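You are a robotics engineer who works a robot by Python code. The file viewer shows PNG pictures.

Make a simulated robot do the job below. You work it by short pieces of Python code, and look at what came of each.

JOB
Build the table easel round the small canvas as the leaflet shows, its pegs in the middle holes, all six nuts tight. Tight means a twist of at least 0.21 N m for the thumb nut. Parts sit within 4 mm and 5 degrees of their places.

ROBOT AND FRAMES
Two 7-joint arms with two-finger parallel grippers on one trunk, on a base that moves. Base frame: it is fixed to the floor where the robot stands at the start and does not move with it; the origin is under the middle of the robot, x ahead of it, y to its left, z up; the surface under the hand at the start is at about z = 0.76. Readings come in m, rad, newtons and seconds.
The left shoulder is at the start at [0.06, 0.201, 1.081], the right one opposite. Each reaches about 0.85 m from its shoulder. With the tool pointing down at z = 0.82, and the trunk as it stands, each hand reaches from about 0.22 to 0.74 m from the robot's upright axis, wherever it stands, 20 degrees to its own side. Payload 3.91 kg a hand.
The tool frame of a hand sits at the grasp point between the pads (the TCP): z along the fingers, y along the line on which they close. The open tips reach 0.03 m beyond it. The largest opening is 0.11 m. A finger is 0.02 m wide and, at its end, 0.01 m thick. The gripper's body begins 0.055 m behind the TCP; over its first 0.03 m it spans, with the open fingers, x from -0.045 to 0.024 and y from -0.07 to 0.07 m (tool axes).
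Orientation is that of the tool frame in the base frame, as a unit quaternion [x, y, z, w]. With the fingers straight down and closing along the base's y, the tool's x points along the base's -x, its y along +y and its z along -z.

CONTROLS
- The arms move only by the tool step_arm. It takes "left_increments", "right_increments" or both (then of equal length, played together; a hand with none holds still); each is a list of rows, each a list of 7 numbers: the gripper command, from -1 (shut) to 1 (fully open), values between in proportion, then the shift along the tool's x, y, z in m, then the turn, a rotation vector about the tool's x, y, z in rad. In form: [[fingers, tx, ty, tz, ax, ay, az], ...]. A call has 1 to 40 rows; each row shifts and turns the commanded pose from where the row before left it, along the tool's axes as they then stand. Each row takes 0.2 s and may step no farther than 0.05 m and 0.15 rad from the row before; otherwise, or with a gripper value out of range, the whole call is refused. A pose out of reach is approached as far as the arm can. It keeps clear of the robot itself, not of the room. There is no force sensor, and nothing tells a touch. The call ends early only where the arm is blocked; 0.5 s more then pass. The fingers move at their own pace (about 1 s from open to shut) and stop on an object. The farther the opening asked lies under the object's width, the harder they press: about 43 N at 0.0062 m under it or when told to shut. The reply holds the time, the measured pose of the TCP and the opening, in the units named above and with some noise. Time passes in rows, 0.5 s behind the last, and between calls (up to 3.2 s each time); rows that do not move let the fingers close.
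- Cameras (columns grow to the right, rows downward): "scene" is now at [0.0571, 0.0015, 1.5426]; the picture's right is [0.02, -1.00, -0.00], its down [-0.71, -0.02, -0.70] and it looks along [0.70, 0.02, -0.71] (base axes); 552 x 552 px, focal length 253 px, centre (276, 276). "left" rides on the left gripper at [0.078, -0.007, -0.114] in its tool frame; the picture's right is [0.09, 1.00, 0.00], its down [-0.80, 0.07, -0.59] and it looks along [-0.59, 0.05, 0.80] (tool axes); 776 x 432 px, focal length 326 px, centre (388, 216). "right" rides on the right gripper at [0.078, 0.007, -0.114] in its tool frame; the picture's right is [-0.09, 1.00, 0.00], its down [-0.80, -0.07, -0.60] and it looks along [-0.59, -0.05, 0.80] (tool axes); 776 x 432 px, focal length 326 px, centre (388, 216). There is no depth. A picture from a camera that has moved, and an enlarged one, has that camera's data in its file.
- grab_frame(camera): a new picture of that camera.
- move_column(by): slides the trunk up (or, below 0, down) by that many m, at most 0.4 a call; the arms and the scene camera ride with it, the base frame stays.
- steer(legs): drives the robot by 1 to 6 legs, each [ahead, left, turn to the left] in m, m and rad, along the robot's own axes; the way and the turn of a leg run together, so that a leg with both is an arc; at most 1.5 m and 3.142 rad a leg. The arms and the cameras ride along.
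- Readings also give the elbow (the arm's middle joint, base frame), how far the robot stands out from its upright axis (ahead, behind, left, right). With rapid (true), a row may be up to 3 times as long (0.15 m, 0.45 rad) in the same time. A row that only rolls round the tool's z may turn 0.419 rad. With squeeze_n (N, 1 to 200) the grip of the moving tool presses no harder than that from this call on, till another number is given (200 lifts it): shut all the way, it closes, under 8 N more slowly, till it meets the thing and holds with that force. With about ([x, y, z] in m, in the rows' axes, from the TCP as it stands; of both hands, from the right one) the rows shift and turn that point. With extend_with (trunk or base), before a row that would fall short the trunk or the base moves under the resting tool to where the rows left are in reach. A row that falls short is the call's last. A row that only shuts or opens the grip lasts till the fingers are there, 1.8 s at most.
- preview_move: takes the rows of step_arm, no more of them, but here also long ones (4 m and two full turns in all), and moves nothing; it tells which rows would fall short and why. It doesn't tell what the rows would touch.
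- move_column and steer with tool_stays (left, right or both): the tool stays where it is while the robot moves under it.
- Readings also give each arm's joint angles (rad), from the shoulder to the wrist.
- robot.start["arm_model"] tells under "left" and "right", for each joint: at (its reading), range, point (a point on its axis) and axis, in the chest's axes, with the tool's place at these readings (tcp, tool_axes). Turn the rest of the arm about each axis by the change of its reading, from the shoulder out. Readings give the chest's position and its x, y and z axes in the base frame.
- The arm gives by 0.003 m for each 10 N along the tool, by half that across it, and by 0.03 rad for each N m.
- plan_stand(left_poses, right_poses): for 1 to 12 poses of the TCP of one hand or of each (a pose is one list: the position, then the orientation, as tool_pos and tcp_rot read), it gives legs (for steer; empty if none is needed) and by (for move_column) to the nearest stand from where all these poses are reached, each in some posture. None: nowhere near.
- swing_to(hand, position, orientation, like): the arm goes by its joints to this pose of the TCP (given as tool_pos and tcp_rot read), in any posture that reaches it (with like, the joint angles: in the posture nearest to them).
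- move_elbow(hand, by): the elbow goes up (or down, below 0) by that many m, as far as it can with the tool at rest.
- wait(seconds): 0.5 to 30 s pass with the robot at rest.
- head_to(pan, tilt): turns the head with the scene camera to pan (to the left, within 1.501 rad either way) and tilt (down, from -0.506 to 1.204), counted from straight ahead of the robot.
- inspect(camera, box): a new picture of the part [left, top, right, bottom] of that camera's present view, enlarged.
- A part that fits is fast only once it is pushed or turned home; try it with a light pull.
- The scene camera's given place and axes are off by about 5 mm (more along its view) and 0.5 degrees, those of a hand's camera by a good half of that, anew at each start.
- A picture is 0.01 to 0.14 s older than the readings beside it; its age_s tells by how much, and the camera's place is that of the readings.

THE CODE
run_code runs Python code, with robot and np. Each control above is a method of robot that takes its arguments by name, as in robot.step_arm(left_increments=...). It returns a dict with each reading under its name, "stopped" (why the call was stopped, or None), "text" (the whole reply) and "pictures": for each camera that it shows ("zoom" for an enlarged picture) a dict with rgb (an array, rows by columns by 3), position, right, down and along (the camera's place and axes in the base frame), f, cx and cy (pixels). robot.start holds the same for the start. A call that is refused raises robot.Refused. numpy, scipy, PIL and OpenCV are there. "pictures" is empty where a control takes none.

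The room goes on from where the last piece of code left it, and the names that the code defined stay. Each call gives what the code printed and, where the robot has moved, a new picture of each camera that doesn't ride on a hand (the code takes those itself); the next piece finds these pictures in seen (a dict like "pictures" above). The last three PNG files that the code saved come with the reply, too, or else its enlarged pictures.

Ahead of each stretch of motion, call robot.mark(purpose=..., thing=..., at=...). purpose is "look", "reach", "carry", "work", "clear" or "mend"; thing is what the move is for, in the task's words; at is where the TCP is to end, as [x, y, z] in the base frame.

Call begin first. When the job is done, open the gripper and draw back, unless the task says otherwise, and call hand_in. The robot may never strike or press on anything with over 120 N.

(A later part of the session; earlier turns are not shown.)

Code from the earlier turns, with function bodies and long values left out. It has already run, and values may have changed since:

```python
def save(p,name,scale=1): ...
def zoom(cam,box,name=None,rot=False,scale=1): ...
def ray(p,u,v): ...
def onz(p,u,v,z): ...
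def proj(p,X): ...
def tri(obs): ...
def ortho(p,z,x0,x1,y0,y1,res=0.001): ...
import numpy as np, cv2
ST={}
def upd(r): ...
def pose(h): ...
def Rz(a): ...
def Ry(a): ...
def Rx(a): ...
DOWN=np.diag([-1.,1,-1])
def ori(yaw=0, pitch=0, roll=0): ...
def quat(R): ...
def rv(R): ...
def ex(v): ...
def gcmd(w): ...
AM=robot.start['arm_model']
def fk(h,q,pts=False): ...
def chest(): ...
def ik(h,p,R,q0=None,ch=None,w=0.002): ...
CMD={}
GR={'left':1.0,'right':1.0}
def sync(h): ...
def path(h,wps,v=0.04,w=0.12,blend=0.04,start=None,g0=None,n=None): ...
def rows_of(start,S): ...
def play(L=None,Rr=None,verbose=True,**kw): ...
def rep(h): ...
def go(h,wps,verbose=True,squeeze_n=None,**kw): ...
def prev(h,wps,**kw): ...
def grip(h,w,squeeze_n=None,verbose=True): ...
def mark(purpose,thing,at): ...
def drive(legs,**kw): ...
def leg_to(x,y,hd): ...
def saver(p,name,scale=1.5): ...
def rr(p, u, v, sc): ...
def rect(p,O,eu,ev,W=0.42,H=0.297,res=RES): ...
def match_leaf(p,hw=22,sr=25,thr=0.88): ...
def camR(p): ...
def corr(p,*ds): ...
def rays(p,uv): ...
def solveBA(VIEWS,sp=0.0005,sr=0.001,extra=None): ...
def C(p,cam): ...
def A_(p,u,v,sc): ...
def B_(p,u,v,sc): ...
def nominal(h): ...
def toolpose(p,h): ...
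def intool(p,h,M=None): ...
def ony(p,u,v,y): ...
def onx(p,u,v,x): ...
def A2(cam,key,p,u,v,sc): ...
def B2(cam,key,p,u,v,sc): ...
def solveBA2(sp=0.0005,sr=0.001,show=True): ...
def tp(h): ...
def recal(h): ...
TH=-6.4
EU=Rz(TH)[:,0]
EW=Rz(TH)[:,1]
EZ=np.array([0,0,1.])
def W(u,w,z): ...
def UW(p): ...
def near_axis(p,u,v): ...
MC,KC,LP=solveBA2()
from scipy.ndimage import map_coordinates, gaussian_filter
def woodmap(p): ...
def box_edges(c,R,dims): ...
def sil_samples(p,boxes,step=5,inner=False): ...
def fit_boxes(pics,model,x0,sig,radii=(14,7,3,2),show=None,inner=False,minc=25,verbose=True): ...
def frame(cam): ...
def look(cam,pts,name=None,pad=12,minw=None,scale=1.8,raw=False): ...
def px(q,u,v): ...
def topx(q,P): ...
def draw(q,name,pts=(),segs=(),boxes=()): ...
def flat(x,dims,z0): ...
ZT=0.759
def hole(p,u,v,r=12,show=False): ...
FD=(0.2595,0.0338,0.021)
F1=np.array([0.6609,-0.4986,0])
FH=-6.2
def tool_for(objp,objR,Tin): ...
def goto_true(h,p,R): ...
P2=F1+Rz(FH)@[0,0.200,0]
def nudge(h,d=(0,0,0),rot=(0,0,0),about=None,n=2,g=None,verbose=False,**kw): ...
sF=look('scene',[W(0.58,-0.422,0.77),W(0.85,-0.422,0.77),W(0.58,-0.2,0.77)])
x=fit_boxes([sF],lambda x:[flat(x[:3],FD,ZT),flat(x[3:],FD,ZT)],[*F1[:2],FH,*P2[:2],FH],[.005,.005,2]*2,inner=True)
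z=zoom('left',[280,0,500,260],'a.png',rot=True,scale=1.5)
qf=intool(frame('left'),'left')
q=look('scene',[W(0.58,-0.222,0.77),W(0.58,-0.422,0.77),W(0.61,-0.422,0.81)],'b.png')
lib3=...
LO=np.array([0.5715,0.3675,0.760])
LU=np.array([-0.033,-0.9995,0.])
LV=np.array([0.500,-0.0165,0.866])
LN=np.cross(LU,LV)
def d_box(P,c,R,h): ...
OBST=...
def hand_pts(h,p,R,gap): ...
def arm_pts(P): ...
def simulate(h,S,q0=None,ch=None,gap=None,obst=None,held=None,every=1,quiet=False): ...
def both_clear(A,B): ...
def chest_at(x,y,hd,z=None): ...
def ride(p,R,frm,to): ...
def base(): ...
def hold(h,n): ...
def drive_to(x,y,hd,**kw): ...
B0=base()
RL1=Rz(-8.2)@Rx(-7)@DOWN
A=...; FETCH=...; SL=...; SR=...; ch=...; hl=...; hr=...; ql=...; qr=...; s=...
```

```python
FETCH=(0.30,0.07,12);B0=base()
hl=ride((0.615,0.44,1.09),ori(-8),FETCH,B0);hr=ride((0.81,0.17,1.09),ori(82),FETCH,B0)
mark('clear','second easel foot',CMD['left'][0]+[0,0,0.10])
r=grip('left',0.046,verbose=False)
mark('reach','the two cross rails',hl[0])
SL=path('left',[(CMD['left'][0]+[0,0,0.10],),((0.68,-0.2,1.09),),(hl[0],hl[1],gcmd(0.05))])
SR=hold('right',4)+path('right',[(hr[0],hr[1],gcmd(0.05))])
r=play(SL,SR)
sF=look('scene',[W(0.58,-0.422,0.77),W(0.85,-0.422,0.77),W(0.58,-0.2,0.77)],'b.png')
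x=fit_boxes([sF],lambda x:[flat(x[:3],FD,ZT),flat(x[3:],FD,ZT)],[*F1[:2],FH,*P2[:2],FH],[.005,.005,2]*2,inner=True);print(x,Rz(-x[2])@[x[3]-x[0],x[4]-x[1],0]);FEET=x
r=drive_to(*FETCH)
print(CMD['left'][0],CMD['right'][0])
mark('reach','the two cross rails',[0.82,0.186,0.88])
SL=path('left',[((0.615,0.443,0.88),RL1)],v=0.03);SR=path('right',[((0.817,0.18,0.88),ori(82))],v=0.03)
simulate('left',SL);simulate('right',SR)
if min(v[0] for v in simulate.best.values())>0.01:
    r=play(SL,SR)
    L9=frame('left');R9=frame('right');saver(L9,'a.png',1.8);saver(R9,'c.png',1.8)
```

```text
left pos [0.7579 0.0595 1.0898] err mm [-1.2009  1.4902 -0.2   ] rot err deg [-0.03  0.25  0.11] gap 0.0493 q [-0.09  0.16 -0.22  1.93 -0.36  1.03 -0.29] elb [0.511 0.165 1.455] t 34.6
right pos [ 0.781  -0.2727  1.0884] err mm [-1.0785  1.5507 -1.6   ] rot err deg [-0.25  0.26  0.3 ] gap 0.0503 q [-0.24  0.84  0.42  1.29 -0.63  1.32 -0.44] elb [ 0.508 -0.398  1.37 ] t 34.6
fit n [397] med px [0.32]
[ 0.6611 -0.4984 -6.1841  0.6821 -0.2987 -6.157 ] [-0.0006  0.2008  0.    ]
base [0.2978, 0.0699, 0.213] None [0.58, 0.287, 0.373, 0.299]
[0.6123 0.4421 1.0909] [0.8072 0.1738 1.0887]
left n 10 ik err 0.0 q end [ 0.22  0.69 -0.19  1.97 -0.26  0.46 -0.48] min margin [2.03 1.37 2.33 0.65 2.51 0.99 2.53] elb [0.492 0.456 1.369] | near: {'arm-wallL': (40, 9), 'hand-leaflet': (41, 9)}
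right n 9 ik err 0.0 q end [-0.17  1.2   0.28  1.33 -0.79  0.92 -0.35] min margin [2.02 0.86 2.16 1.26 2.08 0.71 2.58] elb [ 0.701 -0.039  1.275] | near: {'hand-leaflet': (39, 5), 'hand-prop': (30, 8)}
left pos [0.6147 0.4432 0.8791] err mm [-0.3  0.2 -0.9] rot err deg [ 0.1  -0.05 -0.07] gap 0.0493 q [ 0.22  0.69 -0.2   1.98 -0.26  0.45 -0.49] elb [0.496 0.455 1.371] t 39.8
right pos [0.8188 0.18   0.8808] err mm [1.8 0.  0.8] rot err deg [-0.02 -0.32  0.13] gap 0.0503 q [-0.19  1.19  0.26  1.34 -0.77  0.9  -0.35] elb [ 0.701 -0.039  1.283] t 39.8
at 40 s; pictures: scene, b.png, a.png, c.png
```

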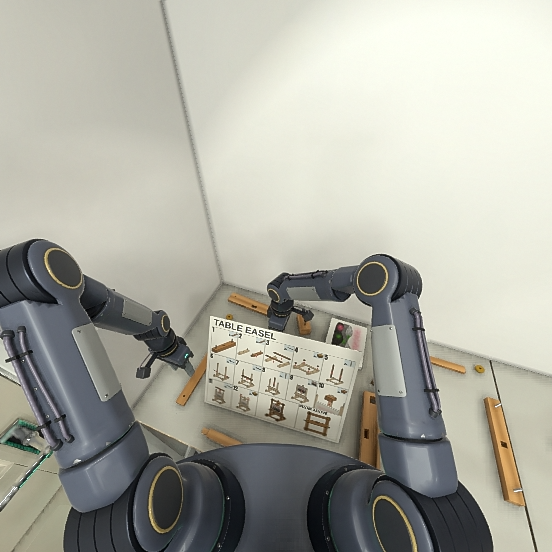

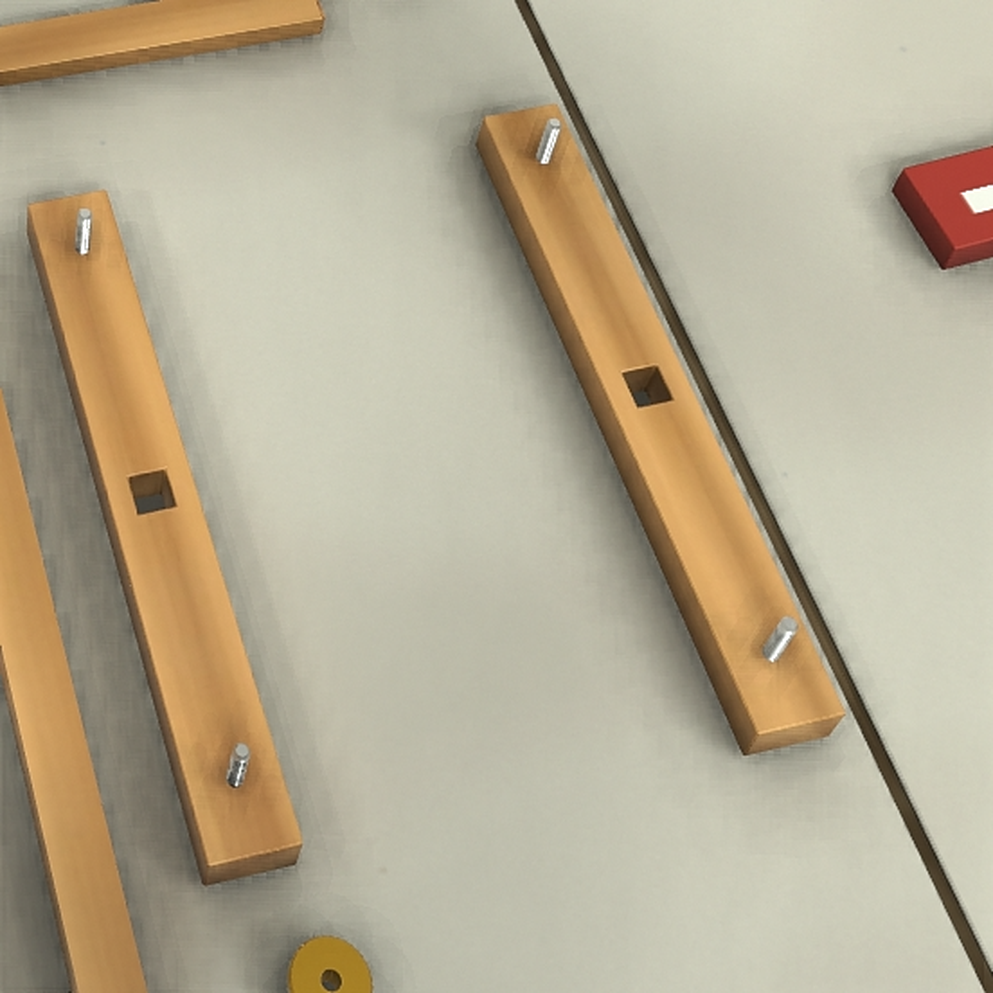

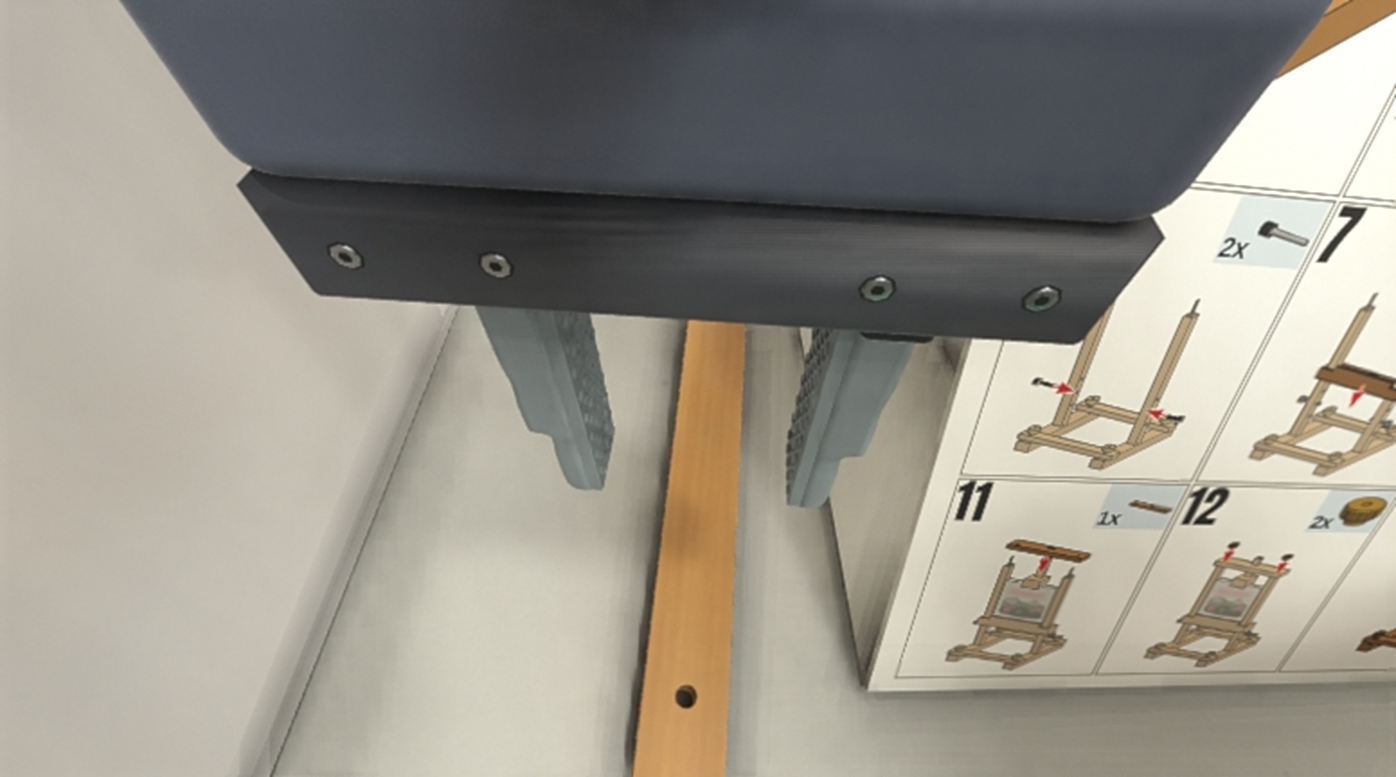

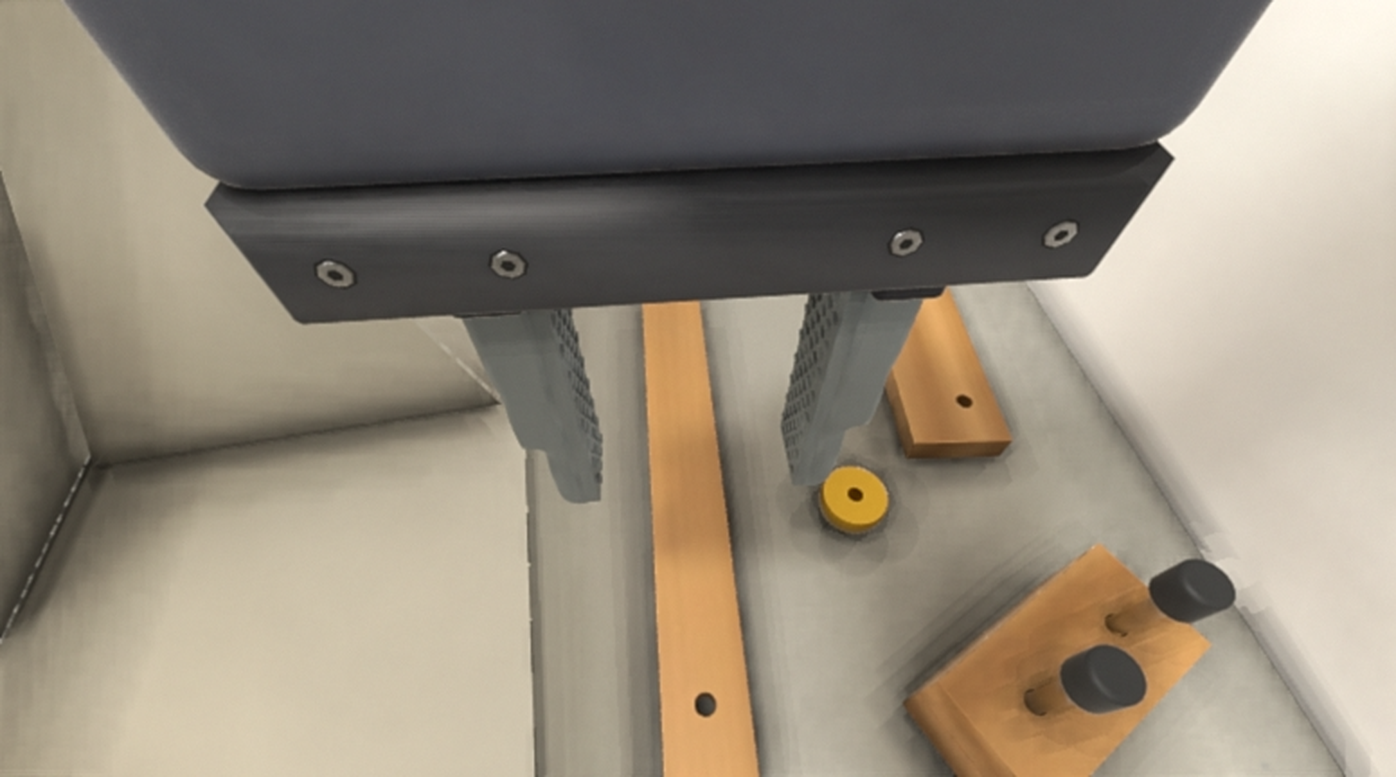

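```python
RDm=(0.25,0.0265,0.012)
ql=look('left',[[0.56,0.437,.771],[0.70,0.417,.771]]);qr=look('right',[[0.81,0.125,.771],[0.83,0.26,.771]])
hl=onz(ql,*hole(ql,*proj(ql,[0.5667,0.4372,.771]),16),.771);hr=onz(qr,*hole(qr,*proj(qr,[0.8106,0.1325,.771]),16),.771);print(hl,hr)
xl=fit_boxes([ql],lambda x:[flat(x,(0.25,x[3],0.012),ZT)],[0.665,0.4225,-8.3,0.0265],[.001,.005,2,.002]);print(xl)
xr=fit_boxes([qr],lambda x:[flat(x,(0.25,x[3],0.012),ZT)],[0.825,0.231,82,0.0265],[.005,.001,2,.002]);print(xr)
RL1=Rz(xl[2])@Rx(-4)@DOWN
gl=hl+Rz(xl[2])@[0.055,0,0];gl[2]=0.765;gl=gl-RL1[:,2]*0.0275
gr=hr+Rz(xr[2])@[0.055,0,0];gr[2]=0.7915
pl,Rl=goto_true('left',gl,RL1);pr,Rr_=goto_true('right',gr,ori(xr[2]));print(gl,pl,gr,pr)
pl=(pl+gl)/2;pr=(pr+gr)/2
SL=path('left',[(pl,RL1,gcmd(0.042))],v=0.022);SR=path('right',[(pr,ori(xr[2]),gcmd(0.042))],v=0.022)
simulate('left',SL);b1=dict(simulate.best);simulate('right',SR)
```

```text
[0.5673 0.4362 0.771 ] [0.8113 0.1315 0.771 ]
fit n [145] med px [0.03]
[ 0.665   0.4223 -8.0364  0.0297]
fit n [142] med px [0.04]
[ 0.8252  0.231  82.0752  0.03  ]
[0.622  0.4304 0.7924] [0.6214 0.4305 0.7923] [0.8189 0.186  0.7915] [0.8177 0.186  0.7918]
left n 7 ik err 0.0 q end [ 0.17  0.97 -0.27  1.91 -0.27  0.22 -0.41] min margin [2.04 1.09 2.3  0.68 2.59 1.56 2.52] elb [0.561 0.448 1.303] | near: {'arm-wallL': (42, 0), 'hand-leaflet': (12, 6), 'hand-table': (2, 6)}
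right n 7 ik err 0.0 q end [-0.17  1.4   0.21  1.22 -0.81  0.8  -0.35] min margin [2.07 0.66 2.31 1.18 2.05 1.11 2.65] elb [ 0.715 -0.011  1.215] | near: {'arm-leaflet': (38, 6), 'hand-prop': (30, 0), 'hand-table': (3, 6)}
at 40 s; pictures: 143_zoom.png, 145_zoom.png
```

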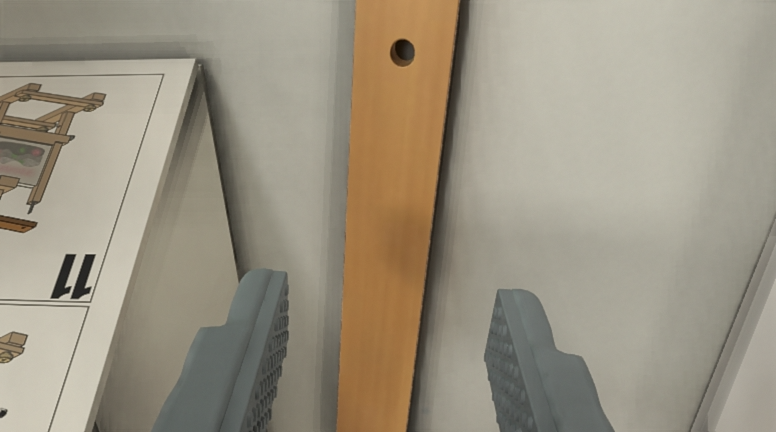

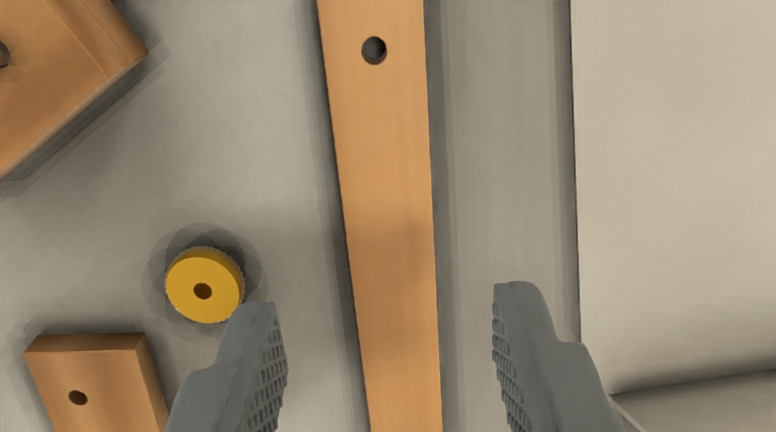

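```python
qpeg=look('right',[[0.9442,0.1199,0.84],[0.9068,0.1064,0.84],[0.9068,0.1064,0.78]],'c.png',pad=25)
qnb=look('right',[[0.889,0.1927,0.773],[0.957,0.226,.771]],pad=25)
RDm=(0.25,0.030,0.012)
mark('reach','the two cross rails',gr)
SL=path('left',[(pl,RL1,gcmd(0.044))],v=0.022);SR=path('right',[(pr,ori(xr[2]),gcmd(0.044))],v=0.022)
r=play(SL,SR)
r=play([(CMD['left'][0],CMD['left'][1],-1)],[(CMD['right'][0],CMD['right'][1],-1)])
saver(frame('left'),'a.png',1.5);saver(frame('right'),'b.png',1.5)
```

```text
left pos [0.6224 0.4327 0.7915] err mm [ 0.6712  2.2365 -0.8558] rot err deg [ 0.2  -0.07 -0.11] gap 0.0443 q [ 0.17  0.97 -0.27  1.92 -0.27  0.21 -0.41] elb [0.56  0.446 1.304] t 42.2
right pos [0.8187 0.187  0.7923] err mm [0.4014 0.9966 0.6719] rot err deg [-0.17 -0.15  0.06] gap 0.0444 q [-0.17  1.39  0.21  1.23 -0.83  0.8  -0.33] elb [ 0.714 -0.01   1.214] t 42.2
left pos [0.6229 0.4328 0.7911] err mm [ 1.1712  2.3365 -1.2558] rot err deg [ 0.09 -0.07 -0.22] gap 0.0287 q [ 0.18  0.97 -0.26  1.91 -0.27  0.22 -0.41] elb [0.56  0.446 1.305] t 43.1
right pos [0.8204 0.1868 0.7926] err mm [2.1014 0.7966 0.9719] rot err deg [0.09 0.08 0.06] gap 0.0289 q [-0.17  1.39  0.22  1.23 -0.82  0.8  -0.34] elb [ 0.716 -0.014  1.216] t 43.1
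at 43 s; pictures: scene, c.png, a.png, b.png
```

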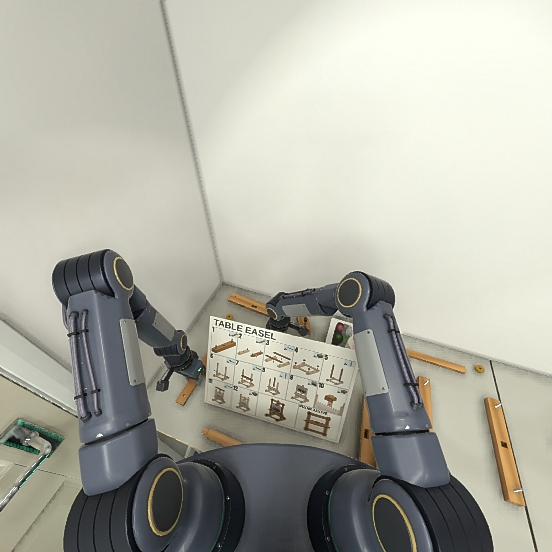

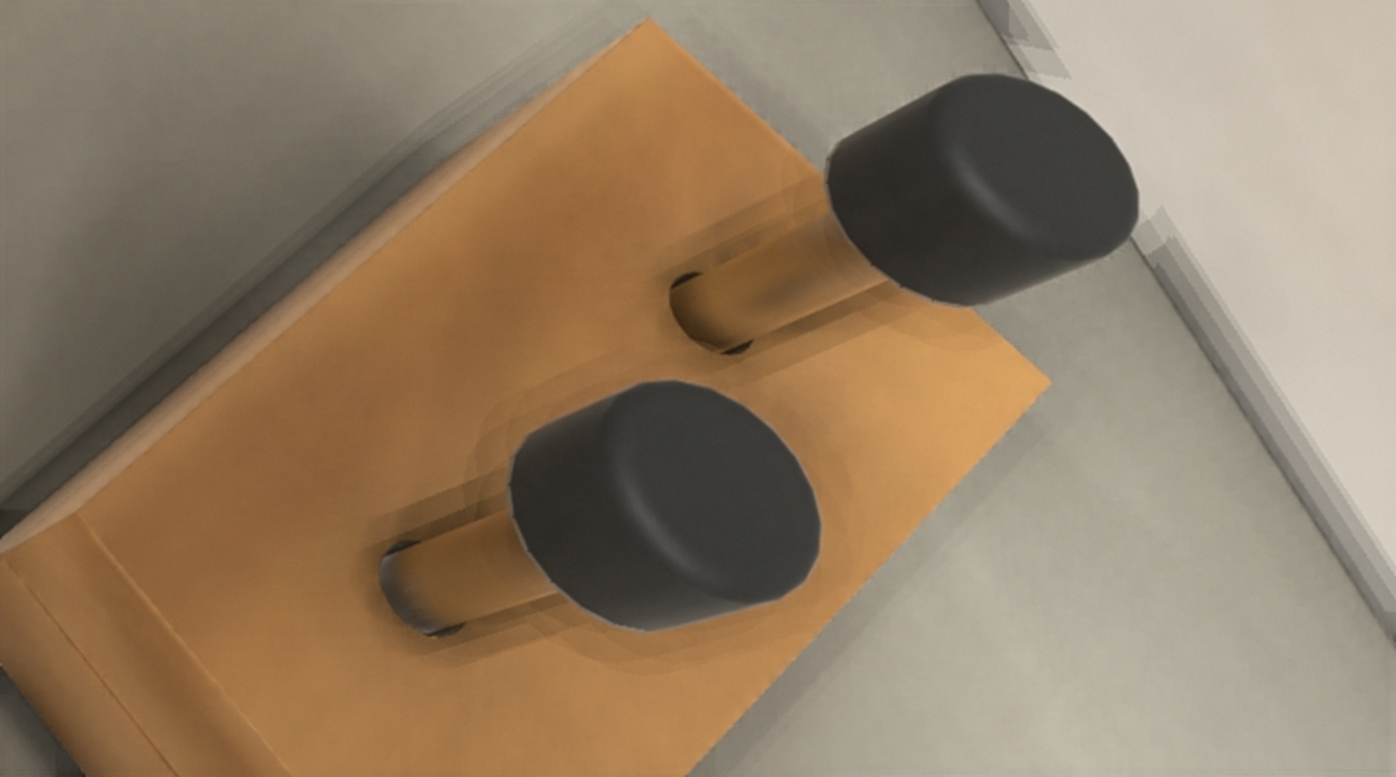

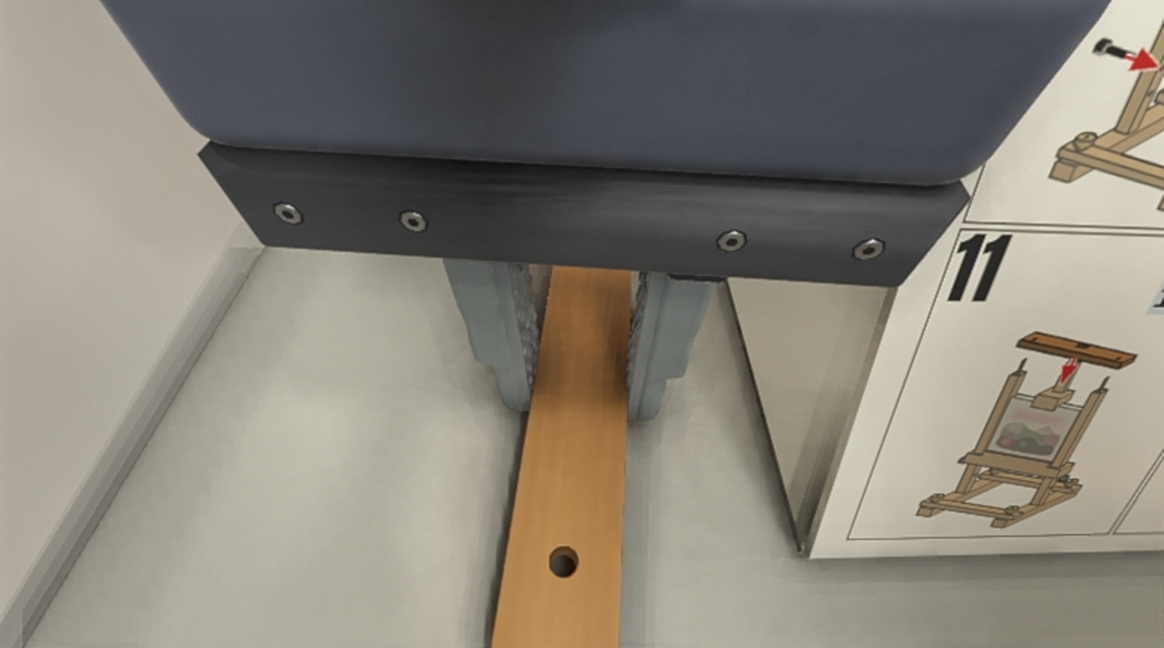

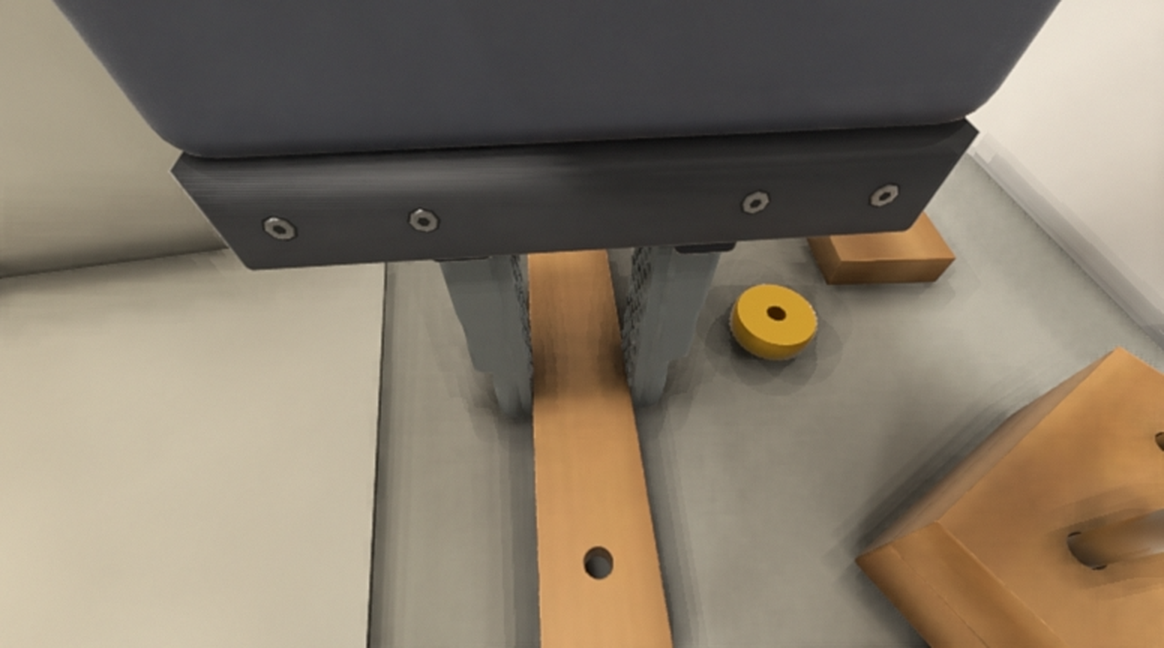

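```python
for n,(t,b) in dict(RL=((84,213),(82,248)),RR=((553,123),(543,158)),FL=((241,750),(234,780)),FR=((787,624),(772,655))).items():
    B=onz(*px(sF,*b),0.780);o,d=ray(*px(sF,*t));s=((B-o)[:2]@d[:2])/(d[:2]@d[:2]);print(n,B,UW(B),'top z',(o+s*d)[2])
WORK=(0.30,-0.09,-20)
mark('carry','the two cross rails',[0.62,0.445,1.09])
SL=path('left',[(CMD['left'][0]+[0,0.012,0.08],),((0.62,0.445,1.09),ori(-8))],v=0.035)
SR=path('right',[(CMD['right'][0]+[0,0,0.10],),((0.81,0.17,1.09),)],v=0.035)
r=play(SL,SR)
def rail_in_hand(h):
    z=zoom(h,[240,0,540,265]);q=intool(z,h)
    x=fit_boxes([q],lambda x:[(np.array([-0.045,x[0],x[1]]),ex([x[2],x[3],x[4]]),RDm)],[0,0.0265,0,0,0],[.001,.003,.005,.03,.02])
    c=np.array([-0.045,x[0],x[1]]);R=ex(x[2:5]);top=c-R[:,2]*0.006
    z2=zoom(h,[320,20,450,92]);q2=intool(z2,h);o,d=ray(q2,*hole(q2,*proj(q2,top+R[:,0]*0.1),75))
    H=o+d*((top-o)@R[:,2])/(d@R[:,2]);print(h,x,'hole',H*1000)
    return H,R
print(rail_in_hand('left')[0],rail_in_hand('right')[0])
mark('carry','the two cross rails',[0.80,-0.27,1.09])
r=drive_to(*WORK);print(CMD['left'][0],CMD['right'][0])
```

```text
RL [ 0.7867 -0.3099  0.78  ] [ 0.8164 -0.2203  0.78  ] top z 0.806932410290055
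RR [ 0.7658 -0.5098  0.78  ] [ 0.8178 -0.4212  0.78  ] top z 0.8059696541253601
FL [ 0.5779 -0.2871  0.78  ] [ 0.6063 -0.2209  0.78  ] top z 0.8083511696596982
FR [ 0.5565 -0.4873  0.78  ] [ 0.6074 -0.4222  0.78  ] top z 0.8052404882929147
left pos [0.6192 0.4449 1.0892] err mm [-0.8 -0.1 -0.8] rot err deg [-0.11  0.01 -0.26] gap 0.0287 q [-0.12  0.19 -0.27  1.91 -0.35  1.03 -0.32] elb [0.352 0.402 1.456] t 45.8
right pos [0.8129 0.1704 1.092 ] err mm [2.9 0.4 2. ] rot err deg [0.1  0.24 0.06] gap 0.0289 q [-0.24  0.84  0.39  1.28 -0.61  1.32 -0.45] elb [ 0.643 -0.082  1.377] t 45.8
fit n [128] med px [0.05]
left [-0.0002  0.0278 -0.      0.0056  0.002 ] hole [55.4693 -0.0902 21.2117]
fit n [128] med px [0.09]
right [ 0.0001  0.0282 -0.      0.0104 -0.0002] hole [56.0031  0.0305 21.154 ]
[ 0.0555 -0.0001  0.0212] [0.056  0.     0.0212]
base [0.3023, -0.087, -0.343] None [0.583, 0.287, 0.37, 0.298]
[0.772  0.0622 1.0883] [ 0.7884 -0.2733  1.0899]
at 48 s; pictures: scene, 159_zoom.png, 160_zoom.png, 161_zoom.png
```

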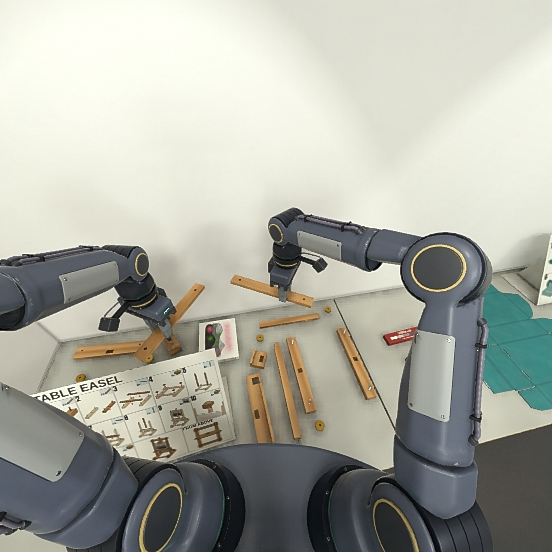

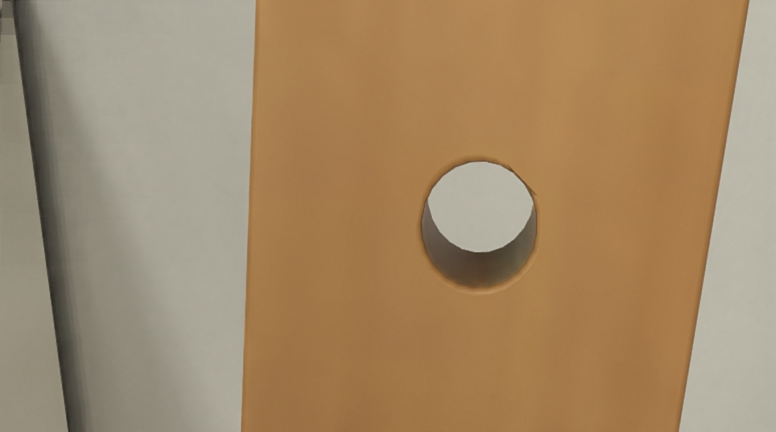

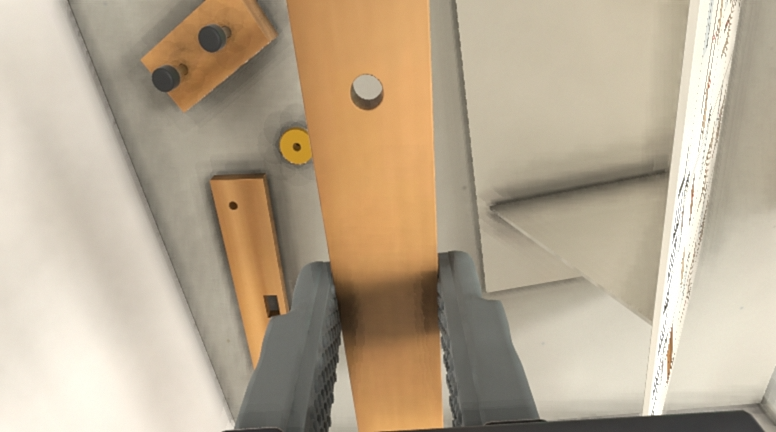

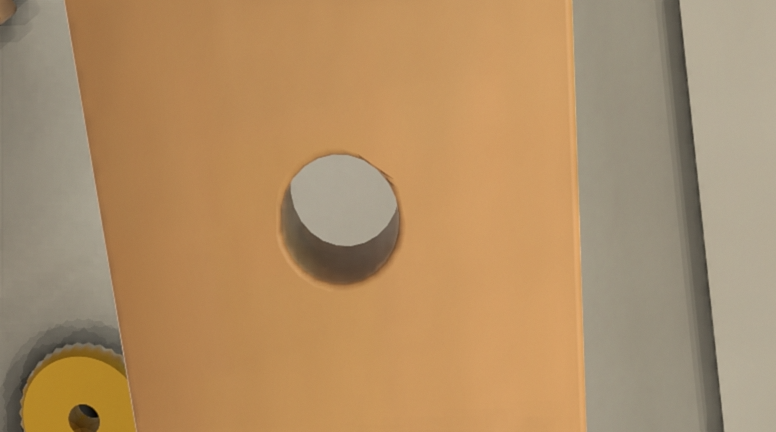

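```python
def hole2(p,u,v,rmax,frac=0.72):
    """outer rim of a hole in wood: searched from outside inwards"""
    wm=woodmap(p);c=np.array([u,v],float)
    for it in range(2):
        P=[]
        for a in np.linspace(0,2*np.pi,48,endpoint=False):
            s=np.arange(rmax,1,-0.25);d=np.array([np.cos(a),np.sin(a)])
            pr=map_coordinates(wm,[c[1]+s*d[1]-.5,c[0]+s*d[0]-.5],order=1,mode='nearest');w0=np.median(pr[:12])
            k=np.argmax(pr<frac*w0)
            if k>0: P.append(c+s[k]*d)
        P=np.array(P,np.float32);(cx,cy),ax,an=cv2.fitEllipse(P);c=np.array([cx,cy])
    hole2.ax=ax
    return c
def rail_in_hand(h,show=None):
    z=zoom(h,[240,0,540,265]);q=intool(z,h)
    x=fit_boxes([q],lambda x:[(np.array([-0.045,x[0],x[1]]),ex([x[2],x[3],x[4]]),RDm)],[0,0.0275,0,0,0],[.001,.003,.005,.03,.02],verbose=False)
    c=np.array([-0.045,x[0],x[1]]);R=ex(x[2:5]);top=c-R[:,2]*0.006
    z2=zoom(h,[320,20,450,92],show,rot=True,scale=1.5);q2=intool(z2,h);o,d=ray(q2,*hole2(q2,*proj(q2,top+R[:,0]*0.1),95))
    H=o+d*((top-o)@R[:,2])/(d@R[:,2]);print(h,x,'hole',H*1000,np.array(hole2.ax)*0.1375/q2['f']*1000)
    return H,R
RIH={h:rail_in_hand(h) for h in('left','right')}
F1=np.array([*FEET[:2],0]);F2=np.array([*FEET[3:5],0]);FH=(FEET[2]+FEET[5])/2
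def studs(F1,h1,F2,h2):
    return dict(RR=F1+Rz(h1)@[0.105,0,0],FR=F1+Rz(h1)@[-0.105,0,0],RL=F2+Rz(h2)@[0.105,0,0],FL=F2+Rz(h2)@[-0.105,0,0])
SD=studs(F1,FEET[2],F2,FEET[5]);print(SD)
ZS=0.8065
def hd(v): return np.degrees(np.arctan2(v[1],v[0]))
a=hd(SD['RL']-SD['RR']);print(a)
pT,RT=tool_for(SD['RR']+[0,0,ZS+0.012+0.005],ori(a),RIH['right'])
mark('carry','rear cross rail',pT)
SR=path('right',[(pT+[0,0,0.06],RT),(pT,RT,None,0.02)],v=0.04)
simulate('right',SR)
r=play(None,SR)
print(tp('right')[0],pT)
qa=look('right',[SD['RR']+[0.03,0,.78],SD['RR']+[-0.12,0,.78]],'a.png',pad=25)
qb=look('right',[SD['RR']+[0,0,ZS+.017]],'b.png')
qs=look('scene',[SD['RL']+[0,0,ZS],SD['RR']+[0,0,ZS]],'c.png',pad=15)
```

```text
left [-0.0002  0.0281 -0.      0.013   0.0015] hole [55.5271 -0.1071 20.8374] [8.2207 8.9915]
right [ 0.0001  0.0283 -0.      0.0097 -0.0003] hole [55.8741  0.152  21.3617] [8.2564 8.8741]
{'RR': array([ 0.7655, -0.5097,  0.    ]), 'FR': array([ 0.5567, -0.4871,  0.    ]), 'RL': array([ 0.7865, -0.31  ,  0.    ]), 'FL': array([ 0.5777, -0.2874,  0.    ])}
83.99064808098582
right n 12 ik err 0.0 q end [ 0.24  1.15  0.34  1.33 -0.89  0.88 -1.26] min margin [2.01 0.91 2.17 1.24 1.97 0.71 1.73] elb [ 0.535 -0.508  1.247] | near: {}
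right pos [ 0.7736 -0.4566  0.8451] err mm [ 2.1025 -2.2618 -0.3025] rot err deg [-0.14  0.12  0.35] gap 0.0289 q [ 0.24  1.14  0.33  1.32 -0.88  0.89 -1.27] elb [ 0.534 -0.506  1.246] t 50.7
[ 0.7725 -0.4565  0.8447] [ 0.7715 -0.4543  0.8454]
at 51 s; pictures: scene, a.png, b.png, c.png
```

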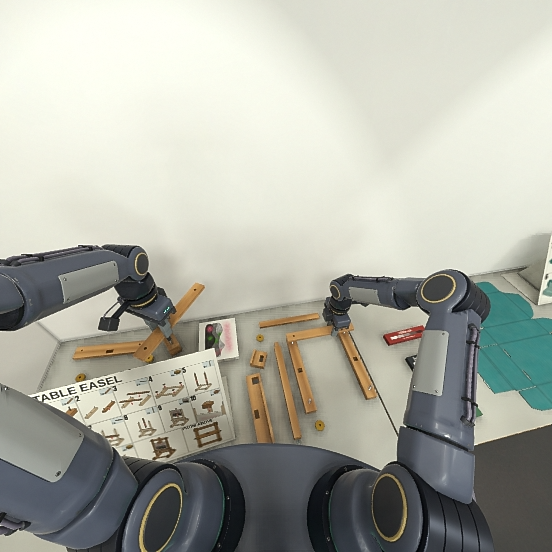

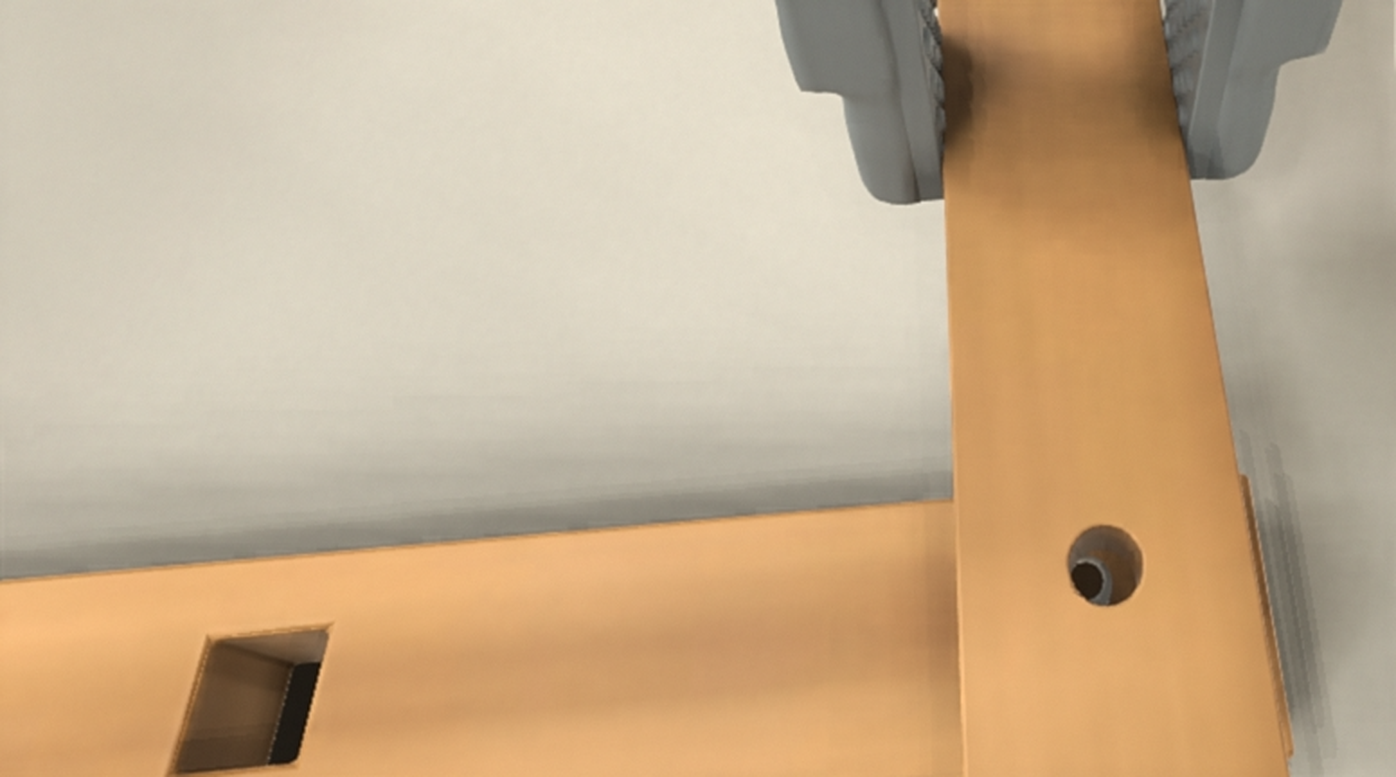

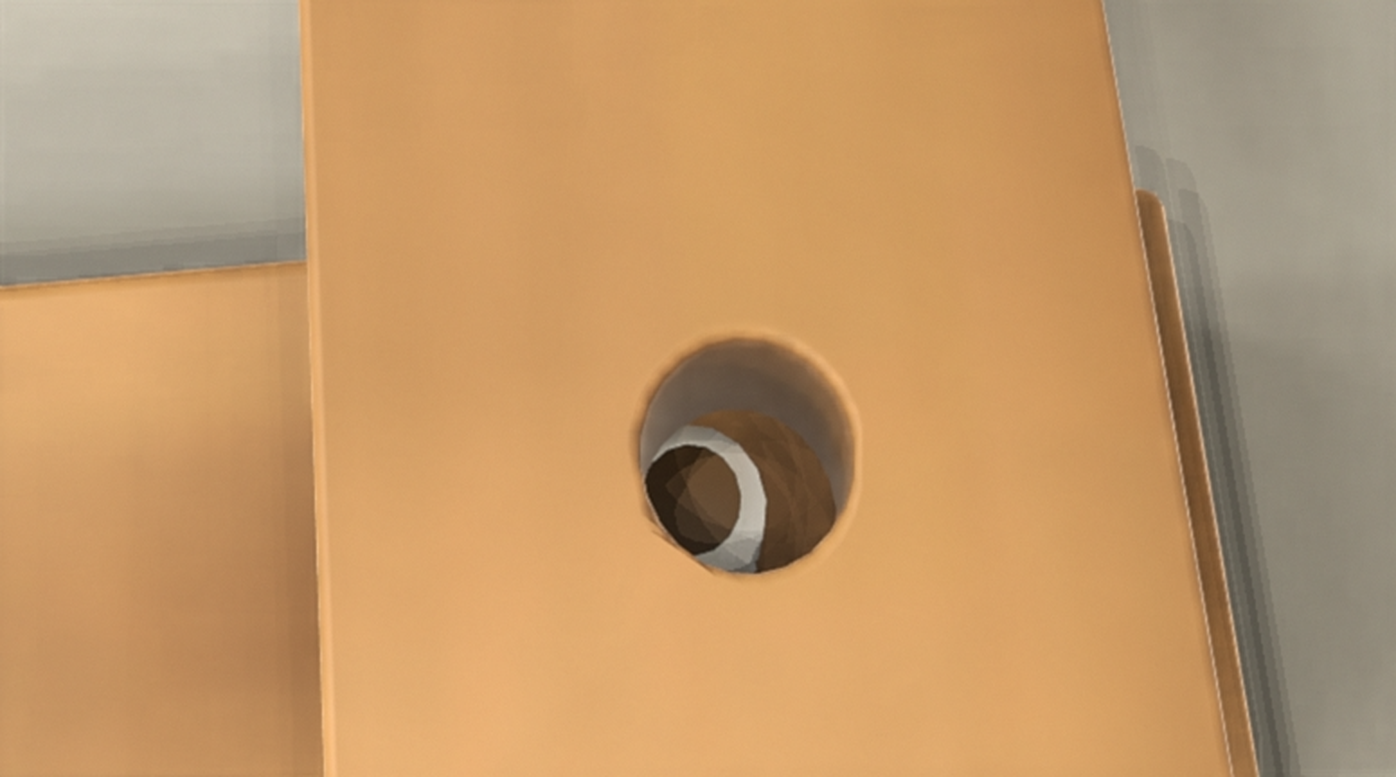

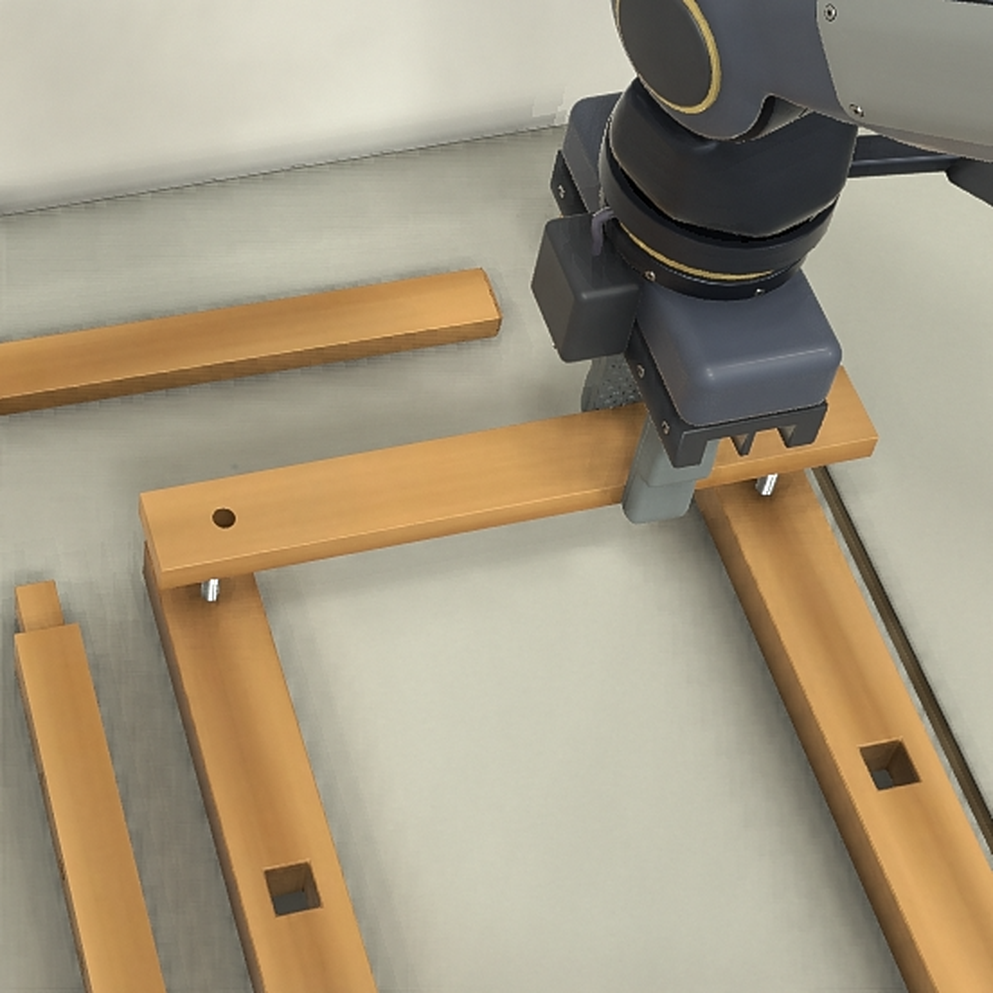

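```python
a_,A_t=toolpose(qb['raw'],'right');H,Rh=RIH['right'];Hn=a_+A_t@H;Hf=a_+A_t@(H-Rh[:,0]*0.2)
print('near hole',Hn,onz(*px(qb,748,455),Hn[2]),'far hole',Hf)
st=onz(*px(qb,692,500),ZS);print('stud',st,'d',(st-Hn)*1000)
print('stud top dia',np.linalg.norm(onz(*px(qb,692,445),ZS)-onz(*px(qb,692,555),ZS)),'hole',np.linalg.norm(onz(*px(qb,641,455),Hn[2])-onz(*px(qb,854,455),Hn[2])))
x=fit_boxes([qa],lambda x:[flat(x,FD,ZT)],[F1[0],F1[1]-.001,FH],[.003,.003,1]);print('foot',x,'rail hd',hd(Hf-Hn),'rel',hd(Hf-Hn)-x[2]-90,'wanted',a-FEET[2]-90)
m=np.mean([onz(*px(qa,u,v),0.78) for u,v in((207,636),(332,624),(171,772),(299,764))],0);print('mort',m,hd(st-m),np.linalg.norm((st-m)[:2]))
xs=fit_boxes([qs],lambda x:[flat(x[:3],FD,ZT),flat(x[3:6],FD,ZT),(np.array([x[6],x[7],x[9]]),Rz(x[8]),RDm)],[*FEET,*((Hn+Hf)[:2]/2),84,Hn[2]-.006],[.003,.003,1]*3+[.0005],inner=True,show='a.png');print(xs)
sd=studs(np.r_[xs[:2],0],xs[2],np.r_[xs[3:5],0],xs[5]);print(sd,'far hole',onz(qs,*hole(qs,224/1.8,518/1.8),Hf[2]),'stud base',onz(*px(qs,210,596),.78),onz(*px(qs,764,490),.78))
```

```text
near hole [ 0.7667 -0.5119  0.8228] [ 0.7669 -0.512   0.8228] far hole [ 0.7867 -0.3129  0.8228]
stud [ 0.7656 -0.5101  0.8065] d [ -1.1324   1.7511 -16.343 ]
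stud top dia 0.0038888081057137387 hole 0.007440747082604937
fit n [128] med px [0.03]
foot [ 0.6611 -0.4992 -6.1514] rail hd 84.27190766147875 rel 0.42329045559881706 wanted 0.17478291644513888
mort [ 0.6612 -0.4987  0.78  ] -6.240637997723998 0.10503221627741804
fit n [433] med px [0.27]
[ 0.6587 -0.4982 -6.118   0.6813 -0.2985 -6.259   0.7782 -0.4128 83.9034  0.8168]
{'RR': array([ 0.7631, -0.5094,  0.    ]), 'FR': array([ 0.5543, -0.487 ,  0.    ]), 'RL': array([ 0.7857, -0.31  ,  0.    ]), 'FL': array([ 0.577 , -0.2871,  0.    ])} far hole [ 0.7888 -0.3137  0.8228] stud base [ 0.7859 -0.3098  0.78  ] [ 0.7652 -0.5093  0.78  ]
at 51 s; pictures: a.png
```

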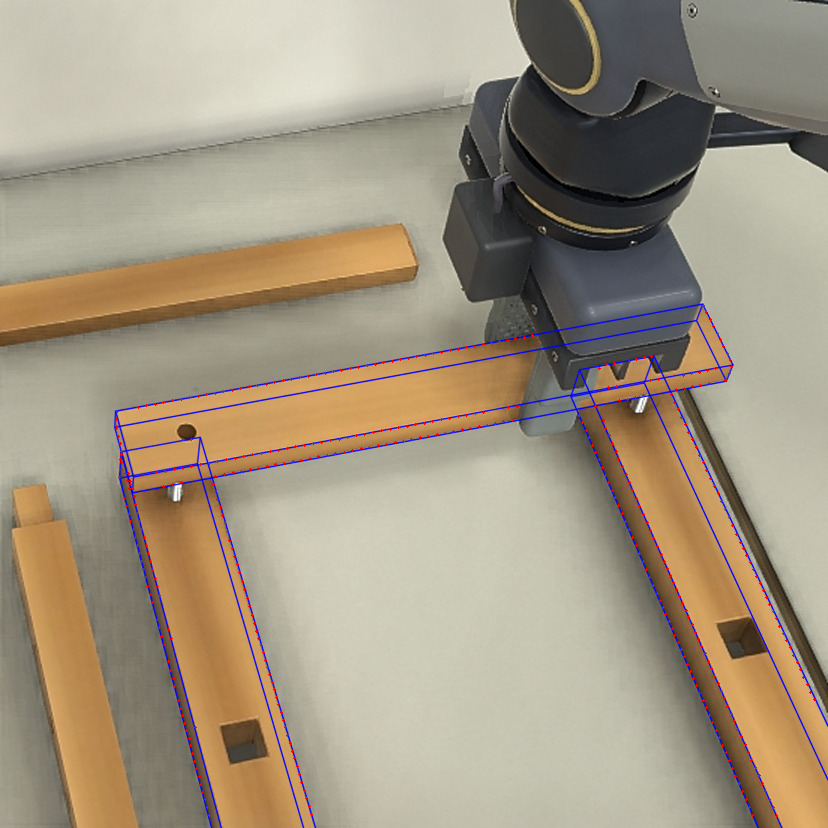

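```python
r=nudge('right',EU*-0.0014+EW*0.0020,(0,0,-0.2),about=Hn,n=1)
r=nudge('right',-EZ*0.013,n=4,verbose=True)
print(tp('right')[0],CMD['right'][0])
qb=look('right',[SD['RR']+[0,0,ZS+.004]],'b.png',scale=1.2)
qs=look('scene',[SD['RL']+[0,0,ZS],SD['RR']+[0,0,ZS]],'c.png',pad=15)
```

```text
right pos [ 0.7714 -0.4531  0.8332] err mm [ 0.87   -0.8883  0.7975] rot err deg [-0.06  0.2  -0.1 ] gap 0.0289 q [ 0.23  1.16  0.32  1.32 -0.89  0.87 -1.25] elb [ 0.535 -0.507  1.243] t 52.3
[ 0.7714 -0.4529  0.8319] [ 0.7705 -0.4522  0.8324]
at 52 s; pictures: scene, b.png, c.png
```

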